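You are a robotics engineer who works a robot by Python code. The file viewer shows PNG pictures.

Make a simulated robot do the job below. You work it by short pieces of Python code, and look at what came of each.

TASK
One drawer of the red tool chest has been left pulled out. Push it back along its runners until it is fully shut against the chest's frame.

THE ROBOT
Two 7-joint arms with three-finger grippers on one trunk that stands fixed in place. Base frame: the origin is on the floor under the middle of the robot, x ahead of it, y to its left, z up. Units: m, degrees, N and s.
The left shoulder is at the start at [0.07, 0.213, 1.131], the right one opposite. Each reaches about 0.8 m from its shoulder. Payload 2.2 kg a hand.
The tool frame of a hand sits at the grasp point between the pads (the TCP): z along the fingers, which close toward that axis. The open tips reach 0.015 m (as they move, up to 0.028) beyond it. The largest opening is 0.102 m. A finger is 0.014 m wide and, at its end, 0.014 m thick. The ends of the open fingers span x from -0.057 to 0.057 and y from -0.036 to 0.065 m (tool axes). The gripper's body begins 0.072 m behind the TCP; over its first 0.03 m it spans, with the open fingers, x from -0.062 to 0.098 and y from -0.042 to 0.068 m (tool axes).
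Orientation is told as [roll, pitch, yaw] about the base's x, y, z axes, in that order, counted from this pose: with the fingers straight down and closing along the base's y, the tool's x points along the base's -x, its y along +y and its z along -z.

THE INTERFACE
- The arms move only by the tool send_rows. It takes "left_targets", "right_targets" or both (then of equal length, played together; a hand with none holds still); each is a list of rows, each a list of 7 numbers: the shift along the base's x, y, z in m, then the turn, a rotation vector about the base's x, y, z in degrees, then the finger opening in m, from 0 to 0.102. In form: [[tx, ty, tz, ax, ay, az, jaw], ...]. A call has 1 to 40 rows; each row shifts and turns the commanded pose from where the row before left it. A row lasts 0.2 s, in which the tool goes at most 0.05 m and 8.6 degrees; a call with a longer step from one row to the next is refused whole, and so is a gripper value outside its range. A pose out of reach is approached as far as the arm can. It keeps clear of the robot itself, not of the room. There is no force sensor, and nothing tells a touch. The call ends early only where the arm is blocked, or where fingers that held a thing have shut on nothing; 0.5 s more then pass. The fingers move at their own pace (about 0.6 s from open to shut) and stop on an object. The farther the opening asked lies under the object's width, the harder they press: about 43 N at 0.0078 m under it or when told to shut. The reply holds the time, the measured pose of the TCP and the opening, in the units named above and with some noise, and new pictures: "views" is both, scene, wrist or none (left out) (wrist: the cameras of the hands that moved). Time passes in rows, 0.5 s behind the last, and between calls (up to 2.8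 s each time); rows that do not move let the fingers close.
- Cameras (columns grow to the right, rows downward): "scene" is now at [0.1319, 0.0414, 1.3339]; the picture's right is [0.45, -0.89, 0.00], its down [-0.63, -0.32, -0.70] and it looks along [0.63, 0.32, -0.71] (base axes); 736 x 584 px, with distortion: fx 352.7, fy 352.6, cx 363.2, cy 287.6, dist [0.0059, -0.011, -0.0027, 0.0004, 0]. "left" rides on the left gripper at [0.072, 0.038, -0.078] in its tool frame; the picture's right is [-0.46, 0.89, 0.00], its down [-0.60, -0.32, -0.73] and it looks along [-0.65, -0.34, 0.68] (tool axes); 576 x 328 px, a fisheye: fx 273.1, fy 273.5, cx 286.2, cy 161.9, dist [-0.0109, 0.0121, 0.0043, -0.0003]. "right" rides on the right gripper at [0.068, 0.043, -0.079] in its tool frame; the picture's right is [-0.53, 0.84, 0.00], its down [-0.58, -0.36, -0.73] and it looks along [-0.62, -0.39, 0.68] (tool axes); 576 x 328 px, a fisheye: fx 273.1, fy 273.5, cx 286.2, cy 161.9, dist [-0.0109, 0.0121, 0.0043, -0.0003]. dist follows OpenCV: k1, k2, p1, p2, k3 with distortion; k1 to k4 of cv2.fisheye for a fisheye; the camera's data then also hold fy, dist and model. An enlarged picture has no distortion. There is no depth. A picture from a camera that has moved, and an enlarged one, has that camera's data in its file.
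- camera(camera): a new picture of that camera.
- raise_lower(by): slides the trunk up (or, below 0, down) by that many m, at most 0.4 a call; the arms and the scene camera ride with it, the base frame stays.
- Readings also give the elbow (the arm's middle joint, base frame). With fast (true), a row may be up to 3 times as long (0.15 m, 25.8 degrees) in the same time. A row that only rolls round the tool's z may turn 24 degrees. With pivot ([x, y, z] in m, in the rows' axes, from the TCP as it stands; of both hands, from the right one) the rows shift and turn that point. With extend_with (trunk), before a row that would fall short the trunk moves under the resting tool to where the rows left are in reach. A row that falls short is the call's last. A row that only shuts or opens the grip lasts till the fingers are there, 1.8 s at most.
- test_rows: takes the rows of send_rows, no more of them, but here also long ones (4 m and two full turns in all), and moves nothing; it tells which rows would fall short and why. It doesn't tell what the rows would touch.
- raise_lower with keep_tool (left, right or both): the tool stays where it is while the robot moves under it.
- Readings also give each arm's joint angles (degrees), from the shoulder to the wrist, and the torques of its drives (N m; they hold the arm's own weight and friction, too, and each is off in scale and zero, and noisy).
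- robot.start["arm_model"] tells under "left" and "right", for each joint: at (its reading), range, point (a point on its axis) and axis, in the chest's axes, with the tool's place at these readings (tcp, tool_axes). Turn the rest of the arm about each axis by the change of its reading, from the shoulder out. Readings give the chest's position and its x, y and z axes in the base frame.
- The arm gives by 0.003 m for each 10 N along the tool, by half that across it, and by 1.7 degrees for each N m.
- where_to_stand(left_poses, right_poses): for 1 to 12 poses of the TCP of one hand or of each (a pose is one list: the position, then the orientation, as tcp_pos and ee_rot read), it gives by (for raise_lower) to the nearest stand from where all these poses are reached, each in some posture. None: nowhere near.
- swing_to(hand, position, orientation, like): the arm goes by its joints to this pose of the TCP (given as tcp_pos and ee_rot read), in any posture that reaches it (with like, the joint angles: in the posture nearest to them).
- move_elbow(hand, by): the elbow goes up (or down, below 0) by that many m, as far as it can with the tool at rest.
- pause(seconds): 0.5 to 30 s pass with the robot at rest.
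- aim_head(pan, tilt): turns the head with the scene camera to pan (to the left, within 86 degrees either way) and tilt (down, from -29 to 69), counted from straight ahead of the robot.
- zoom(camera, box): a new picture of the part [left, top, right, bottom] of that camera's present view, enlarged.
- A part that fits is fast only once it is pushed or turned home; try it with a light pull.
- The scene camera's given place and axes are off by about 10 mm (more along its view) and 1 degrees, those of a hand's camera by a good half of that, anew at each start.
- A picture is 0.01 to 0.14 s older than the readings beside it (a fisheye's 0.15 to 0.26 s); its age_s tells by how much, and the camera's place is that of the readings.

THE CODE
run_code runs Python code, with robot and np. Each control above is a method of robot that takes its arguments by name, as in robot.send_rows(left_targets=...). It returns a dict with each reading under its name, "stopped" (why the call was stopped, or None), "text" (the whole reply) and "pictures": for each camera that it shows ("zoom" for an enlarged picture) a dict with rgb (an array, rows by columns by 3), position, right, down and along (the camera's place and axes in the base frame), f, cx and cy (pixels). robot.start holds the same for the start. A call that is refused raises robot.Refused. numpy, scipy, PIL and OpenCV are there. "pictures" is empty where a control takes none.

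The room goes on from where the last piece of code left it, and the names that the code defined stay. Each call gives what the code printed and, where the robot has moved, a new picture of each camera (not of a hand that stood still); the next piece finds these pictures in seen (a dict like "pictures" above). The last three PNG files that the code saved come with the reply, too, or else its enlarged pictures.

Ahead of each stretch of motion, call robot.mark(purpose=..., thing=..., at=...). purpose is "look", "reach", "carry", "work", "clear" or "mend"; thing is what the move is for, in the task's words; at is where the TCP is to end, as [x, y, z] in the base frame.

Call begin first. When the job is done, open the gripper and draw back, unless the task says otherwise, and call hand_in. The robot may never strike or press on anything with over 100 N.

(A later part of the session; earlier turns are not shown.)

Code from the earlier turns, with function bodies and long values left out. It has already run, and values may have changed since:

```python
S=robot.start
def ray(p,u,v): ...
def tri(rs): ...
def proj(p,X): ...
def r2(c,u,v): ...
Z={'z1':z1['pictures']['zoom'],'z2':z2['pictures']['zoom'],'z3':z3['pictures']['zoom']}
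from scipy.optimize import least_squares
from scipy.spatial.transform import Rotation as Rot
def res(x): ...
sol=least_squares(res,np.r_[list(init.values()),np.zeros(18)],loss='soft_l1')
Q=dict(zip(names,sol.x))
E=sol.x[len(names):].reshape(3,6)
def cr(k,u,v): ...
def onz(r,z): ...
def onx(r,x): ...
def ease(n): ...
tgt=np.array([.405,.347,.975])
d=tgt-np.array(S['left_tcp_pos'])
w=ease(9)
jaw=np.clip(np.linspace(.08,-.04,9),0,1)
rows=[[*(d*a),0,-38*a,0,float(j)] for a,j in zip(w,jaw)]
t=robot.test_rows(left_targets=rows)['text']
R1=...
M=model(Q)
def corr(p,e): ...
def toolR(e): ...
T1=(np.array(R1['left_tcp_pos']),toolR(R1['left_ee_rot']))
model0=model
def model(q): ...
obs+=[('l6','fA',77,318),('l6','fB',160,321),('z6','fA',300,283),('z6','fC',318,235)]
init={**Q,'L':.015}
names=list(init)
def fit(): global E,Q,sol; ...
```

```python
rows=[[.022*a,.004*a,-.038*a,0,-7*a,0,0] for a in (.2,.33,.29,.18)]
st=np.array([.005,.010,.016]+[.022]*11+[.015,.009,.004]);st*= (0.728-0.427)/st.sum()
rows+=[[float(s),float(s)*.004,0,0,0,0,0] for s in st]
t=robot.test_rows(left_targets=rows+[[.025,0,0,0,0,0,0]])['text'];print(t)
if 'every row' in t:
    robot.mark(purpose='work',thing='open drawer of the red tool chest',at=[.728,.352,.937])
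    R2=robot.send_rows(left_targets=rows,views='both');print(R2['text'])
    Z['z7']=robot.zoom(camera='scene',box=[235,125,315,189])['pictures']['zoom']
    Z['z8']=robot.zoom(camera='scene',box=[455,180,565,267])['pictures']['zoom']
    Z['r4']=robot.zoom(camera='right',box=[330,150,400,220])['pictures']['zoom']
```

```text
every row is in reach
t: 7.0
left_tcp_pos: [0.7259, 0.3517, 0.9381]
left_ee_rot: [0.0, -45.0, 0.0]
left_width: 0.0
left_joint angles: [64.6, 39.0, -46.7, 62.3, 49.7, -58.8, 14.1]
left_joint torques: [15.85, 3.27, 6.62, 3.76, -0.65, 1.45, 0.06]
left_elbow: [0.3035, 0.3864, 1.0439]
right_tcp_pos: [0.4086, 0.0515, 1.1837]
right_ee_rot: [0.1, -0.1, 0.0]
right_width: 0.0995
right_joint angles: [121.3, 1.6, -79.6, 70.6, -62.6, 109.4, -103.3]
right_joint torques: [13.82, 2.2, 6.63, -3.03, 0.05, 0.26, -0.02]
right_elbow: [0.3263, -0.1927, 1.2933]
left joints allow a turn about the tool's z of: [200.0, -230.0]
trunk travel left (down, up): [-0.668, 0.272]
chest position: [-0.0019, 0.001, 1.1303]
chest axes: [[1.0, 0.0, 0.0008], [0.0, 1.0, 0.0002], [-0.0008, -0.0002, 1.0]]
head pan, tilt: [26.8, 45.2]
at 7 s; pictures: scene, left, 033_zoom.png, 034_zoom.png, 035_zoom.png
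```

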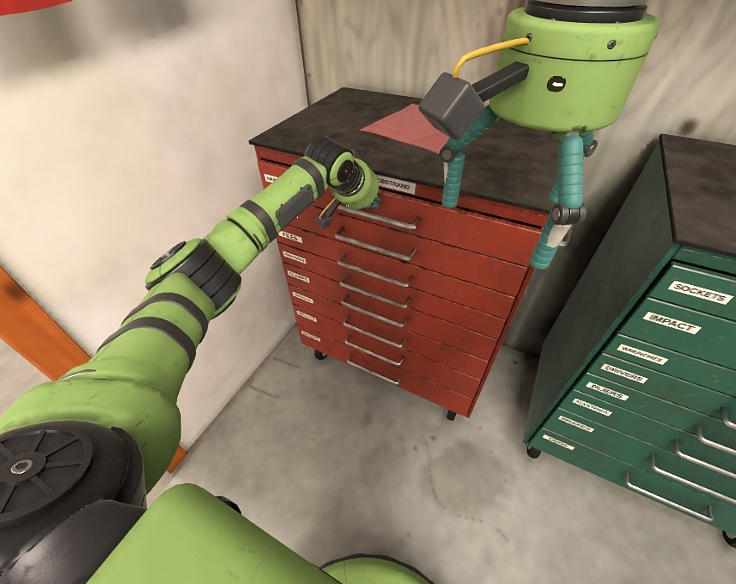

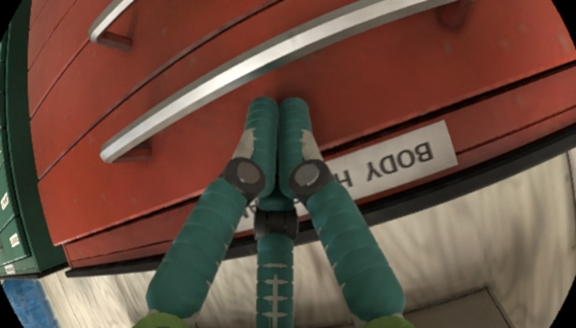

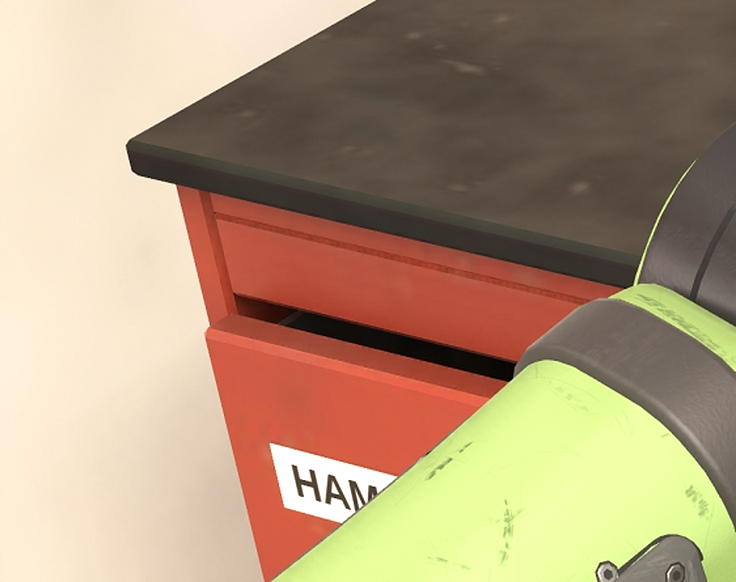

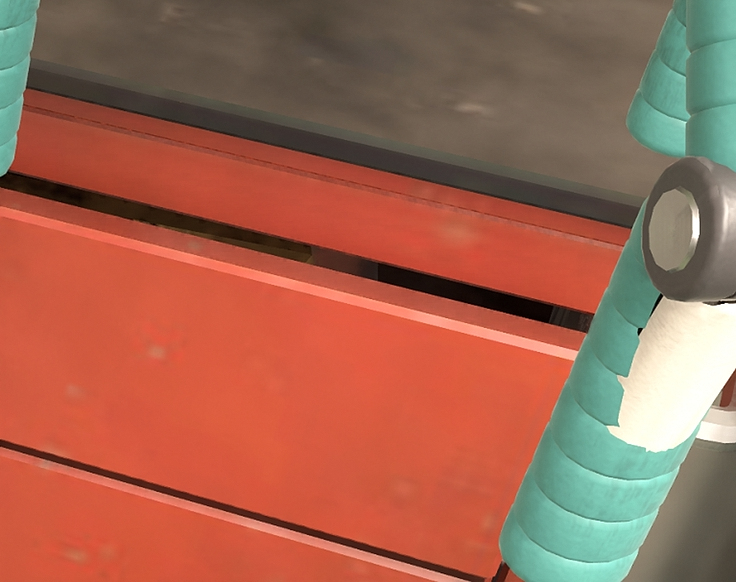

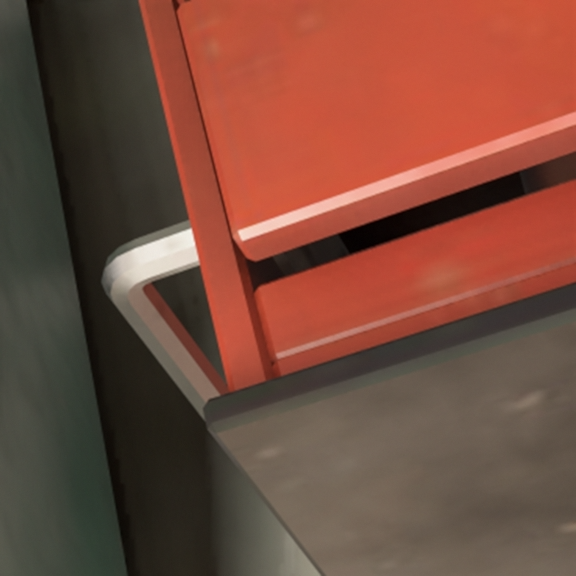

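```python
Z['l8']=seen['left']
camof={k:{'z':0,'s':0,'l':1,'r':2}[k[0]] for k in Z}
def ony(r,y): o,d=r; return o+d*(y-o[1])/d[1]
print('drawer edge',onz(cr('r4',239,230),.940),'rail',onz(cr('r4',259,288),.950),'next drawer',onz(cr('r4',183,5),.853))
print('drawer edge',onz(cr('z8',400,315),.940),'rail',onz(cr('z8',400,266),.950),'next',onz(cr('z8',300,538),.853))
print('handle R',ony(cr('l8',146,150),Q['y0']-Q['hw']+.0014),'L',ony(cr('l8',452,17),Q['y0']+Q['hw']+.0014))
print('label',ony(cr('l8',445,120),Q['y0']+Q['bw']+.0014))
print('aTL',onz(cr('z7',270,443),Q['az1']))
AM=S['arm_model']['left']
def jac(qs):
    pts=np.array(AM['point']);ax=np.array(AM['axis']);tcp=np.array(AM['tcp'])
    for i in range(7):
        R=Rot.from_rotvec(ax[i]*np.radians(qs[i]-AM['at'][i]))
        tcp=pts[i]+R.apply(tcp-pts[i])
        for j in range(i+1,7): pts[j]=pts[i]+R.apply(pts[j]-pts[i]);ax[j]=R.apply(ax[j])
    return tcp,np.cross(ax,tcp+[.028,0,-.01]-pts)
print(jac(R2['left_joint angles']))
```

```text
drawer edge [0.75726172 0.00798467 0.94      ] rail [0.77005518 0.00670044 0.95      ] next drawer [0.76196897 0.00682623 0.853     ]
drawer edge [0.75826406 0.05698673 0.94      ] rail [0.76744769 0.06159722 0.95      ] next [0.75653431 0.06345688 0.853     ]
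handle R [0.75102596 0.25273662 0.90369956] L [0.75135576 0.45314633 0.90388651]
label [0.77207891 0.43288753 0.95083978]
aTL [0.75433788 0.68367116 0.9114959 ]
(array([ 0.72661913,  0.3521406 , -0.19257127]), array([[ 2.02571272e-01,  0.00000000e+00,  6.84619128e-01],
       [-1.25417734e-01,  7.05317186e-01,  5.95508180e-02],
       [ 8.12225365e-02,  8.59947517e-02,  3.33439252e-01],
       [ 3.15670331e-02, -3.72421748e-01,  2.38485607e-01],
       [-3.36306035e-02, -1.92913869e-01, -3.68129253e-02],
       [ 1.56263626e-01, -5.81919099e-02,  1.73547190e-01],
       [ 1.61063426e-05,  1.26964554e-02, -1.53758942e-05]]))
at 7 s; pictures: none, as the robot has not moved
```

```python
robot.mark(purpose='work',thing='open drawer of the red tool chest',at=[.744,.352,.937])
R3=robot.send_rows(left_targets=[[s,0,0,0,0,0,0] for s in(.004,.005,.004,.003,.001)],views='both');print(R3['text'])
Z['z9']=robot.zoom(camera='scene',box=[235,125,315,189])['pictures']['zoom']
Z['z10']=robot.zoom(camera='scene',box=[440,190,590,310])['pictures']['zoom']
Z['r5']=robot.zoom(camera='right',box=[315,120,415,220])['pictures']['zoom']
```

```text
t: 8.2
left_tcp_pos: [0.7284, 0.3529, 0.9394]
left_ee_rot: [0.0, -43.5, -0.4]
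left_width: 0.0
left_joint angles: [66.7, 36.4, -46.9, 56.4, 50.9, -59.2, 10.4]
left_joint torques: [23.67, 1.33, 9.32, 3.41, -2.15, 6.6, 0.05]
left_elbow: [0.3117, 0.3743, 1.0491]
right_tcp_pos: [0.4018, 0.0518, 1.1863]
right_ee_rot: [0.0, -0.4, 0.1]
right_width: 0.0995
right_joint angles: [121.3, 1.6, -79.6, 70.6, -62.6, 109.4, -103.3]
right_joint torques: [14.21, 2.58, 7.29, -3.18, -0.01, 0.23, 0.0]
right_elbow: [0.3248, -0.1941, 1.2914]
left joints allow a turn about the tool's z of: [190.0, -220.0]
trunk travel left (down, up): [-0.668, 0.272]
chest position: [-0.008, -0.0002, 1.13]
chest axes: [[1.0, 0.0, 0.0073], [0.0, 1.0, 0.0009], [-0.0073, -0.0009, 1.0]]
head pan, tilt: [26.8, 45.2]
at 8 s; pictures: scene, right, 038_zoom.png, 039_zoom.png, 040_zoom.png
```

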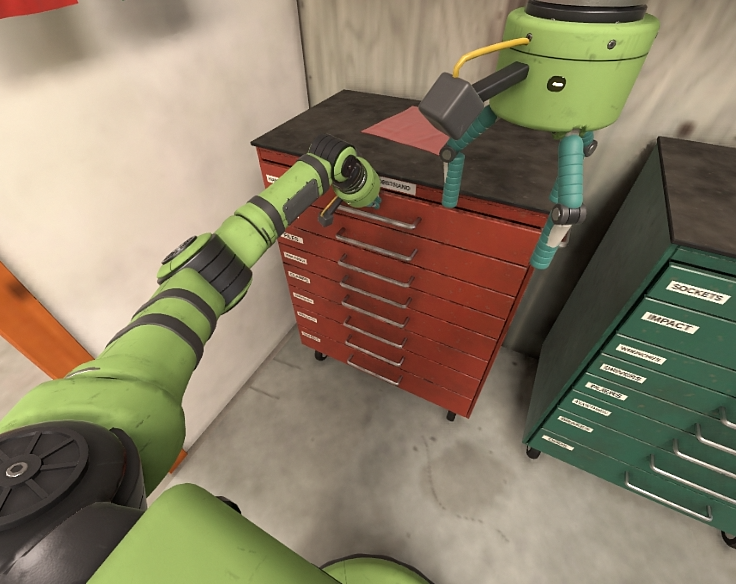

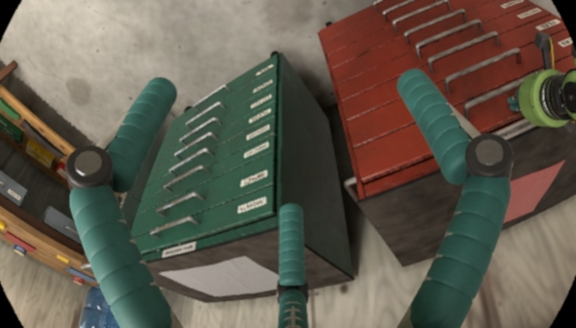

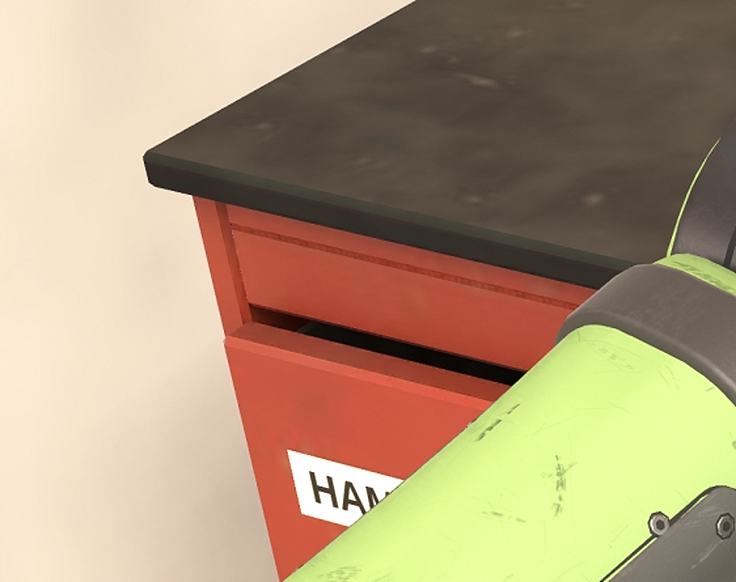

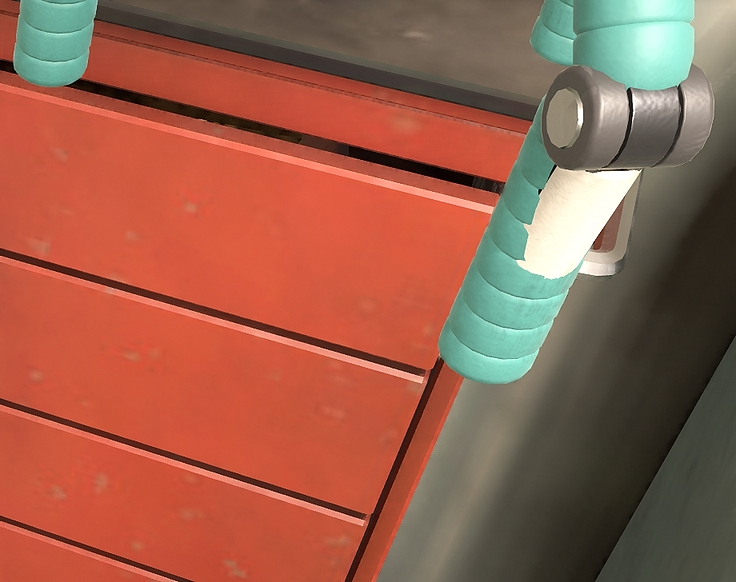

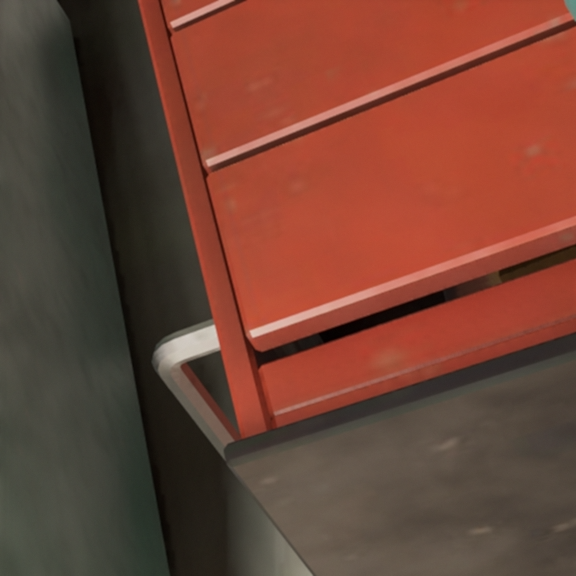

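```python
a=robot.zoom(camera='scene',box=[480,250,545,330])
b=robot.zoom(camera='left',box=[20,90,130,270])
```

```text
at 8 s; pictures: 042_zoom.png, 043_zoom.png
```

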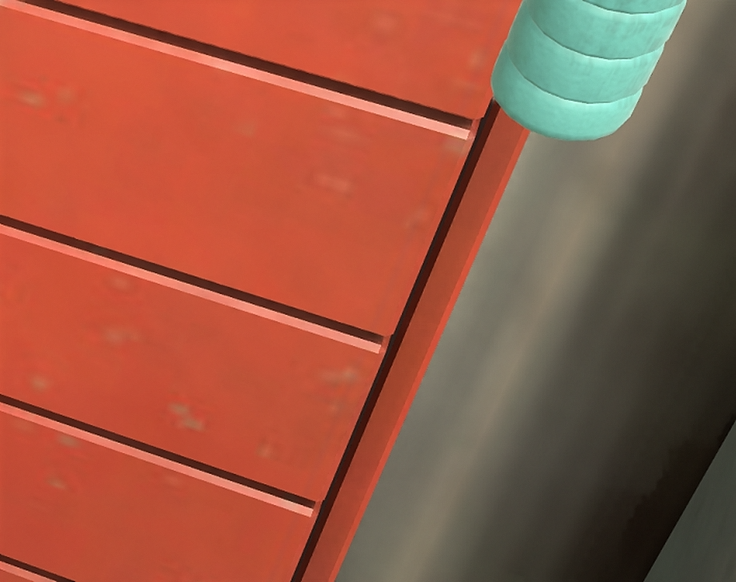

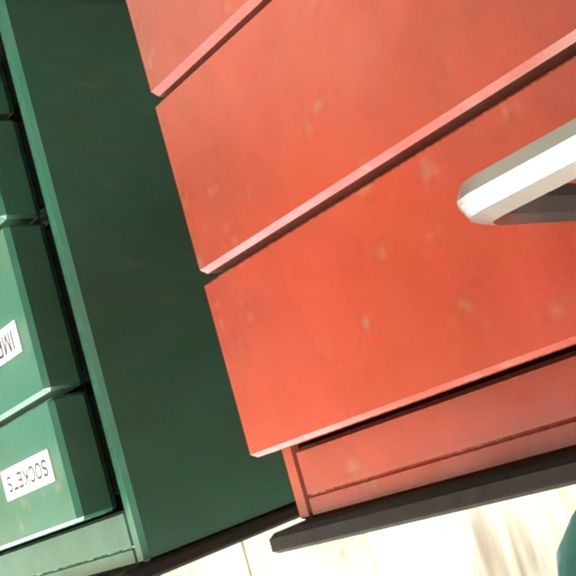

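```python
rows=[[-.010,0,0,0,0,0,0],[-.012,0,.007,0,0,0,0],[-.016,0,.018,0,0,0,0],[-.022,0,.023,0,0,0,0],[-.026,0,.022,0,0,0,.025],[-.026,0,.019,0,0,0,.06],[-.021,0,.014,0,0,0,.1],[-.012,0,.007,0,0,0,.1]]
t=robot.test_rows(left_targets=rows)['text'];print(t)
if 'every row' in t:
    robot.mark(purpose='clear',thing='drawer of the red tool chest',at=[.600,.352,1.047])
    R4=robot.send_rows(left_targets=rows,views='both');print(R4['text'])
    a=robot.zoom(camera='scene',box=[480,250,545,330])
    a=robot.zoom(camera='right',box=[315,120,415,220])
    a=robot.zoom(camera='scene',box=[230,80,600,430])
```

```text
every row is in reach
t: 10.2
left_tcp_pos: [0.6002, 0.3526, 1.0482]
left_ee_rot: [-0.3, -45.0, 0.4]
left_width: 0.0983
left_joint angles: [62.7, 60.9, -40.4, 102.3, 58.1, -78.3, 30.5]
left_joint torques: [12.26, 4.16, 8.15, 1.43, -0.52, 0.84, -0.02]
left_elbow: [0.2238, 0.4679, 1.0766]
right_tcp_pos: [0.4108, 0.052, 1.1834]
right_ee_rot: [0.0, 0.0, 0.0]
right_width: 0.0995
right_joint angles: [121.3, 1.6, -79.6, 70.6, -62.6, 109.3, -103.3]
right_joint torques: [14.28, 1.97, 7.23, -3.21, 0.01, 0.16, -0.04]
right_elbow: [0.3287, -0.1942, 1.2927]
left joints allow a turn about the tool's z of: [210.0, -230.0]
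trunk travel left (down, up): [-0.668, 0.272]
chest position: [0.0009, -0.0001, 1.1312]
chest axes: [[1.0, 0.0, 0.0002], [0.0, 1.0, 0.0], [-0.0002, 0.0, 1.0]]
head pan, tilt: [26.8, 45.2]
at 10 s; pictures: scene, right, left, 046_zoom.png, 047_zoom.png, 048_zoom.png
```

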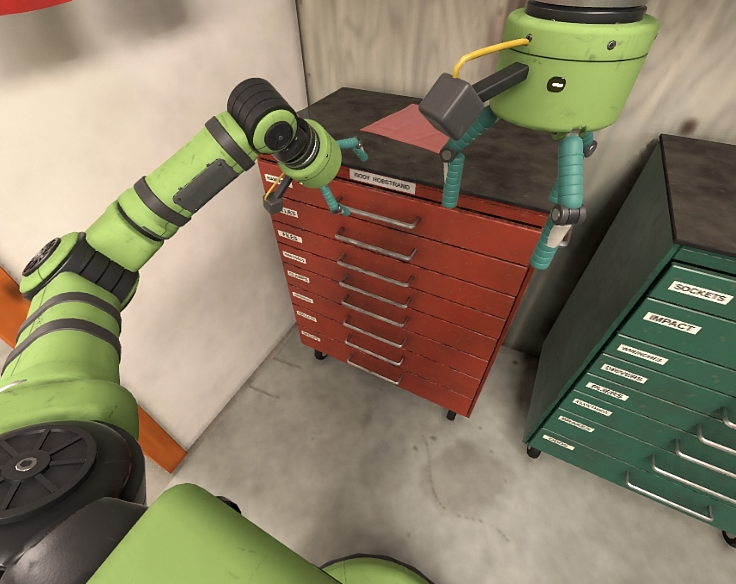

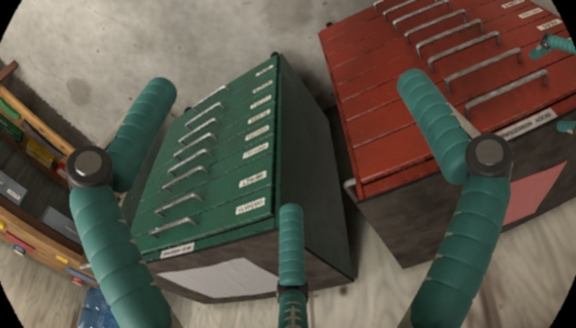

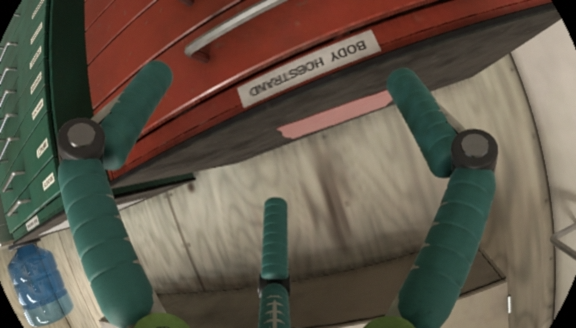

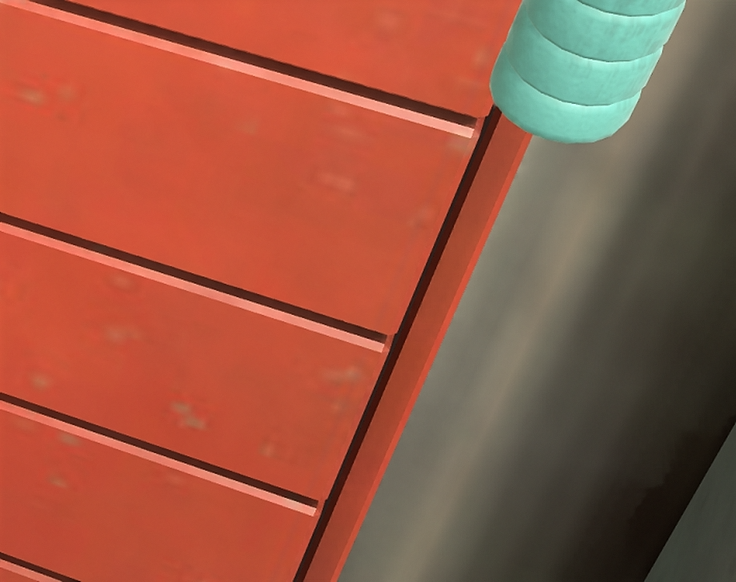

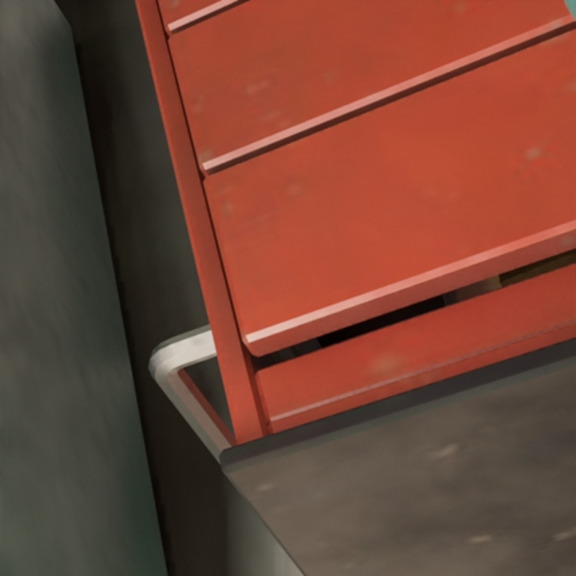

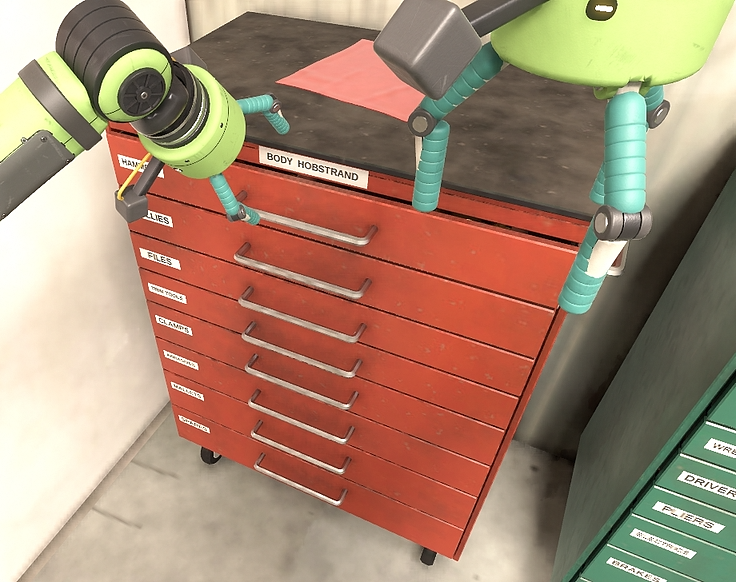

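Request:
hand_in()

```text
Handed in.
```

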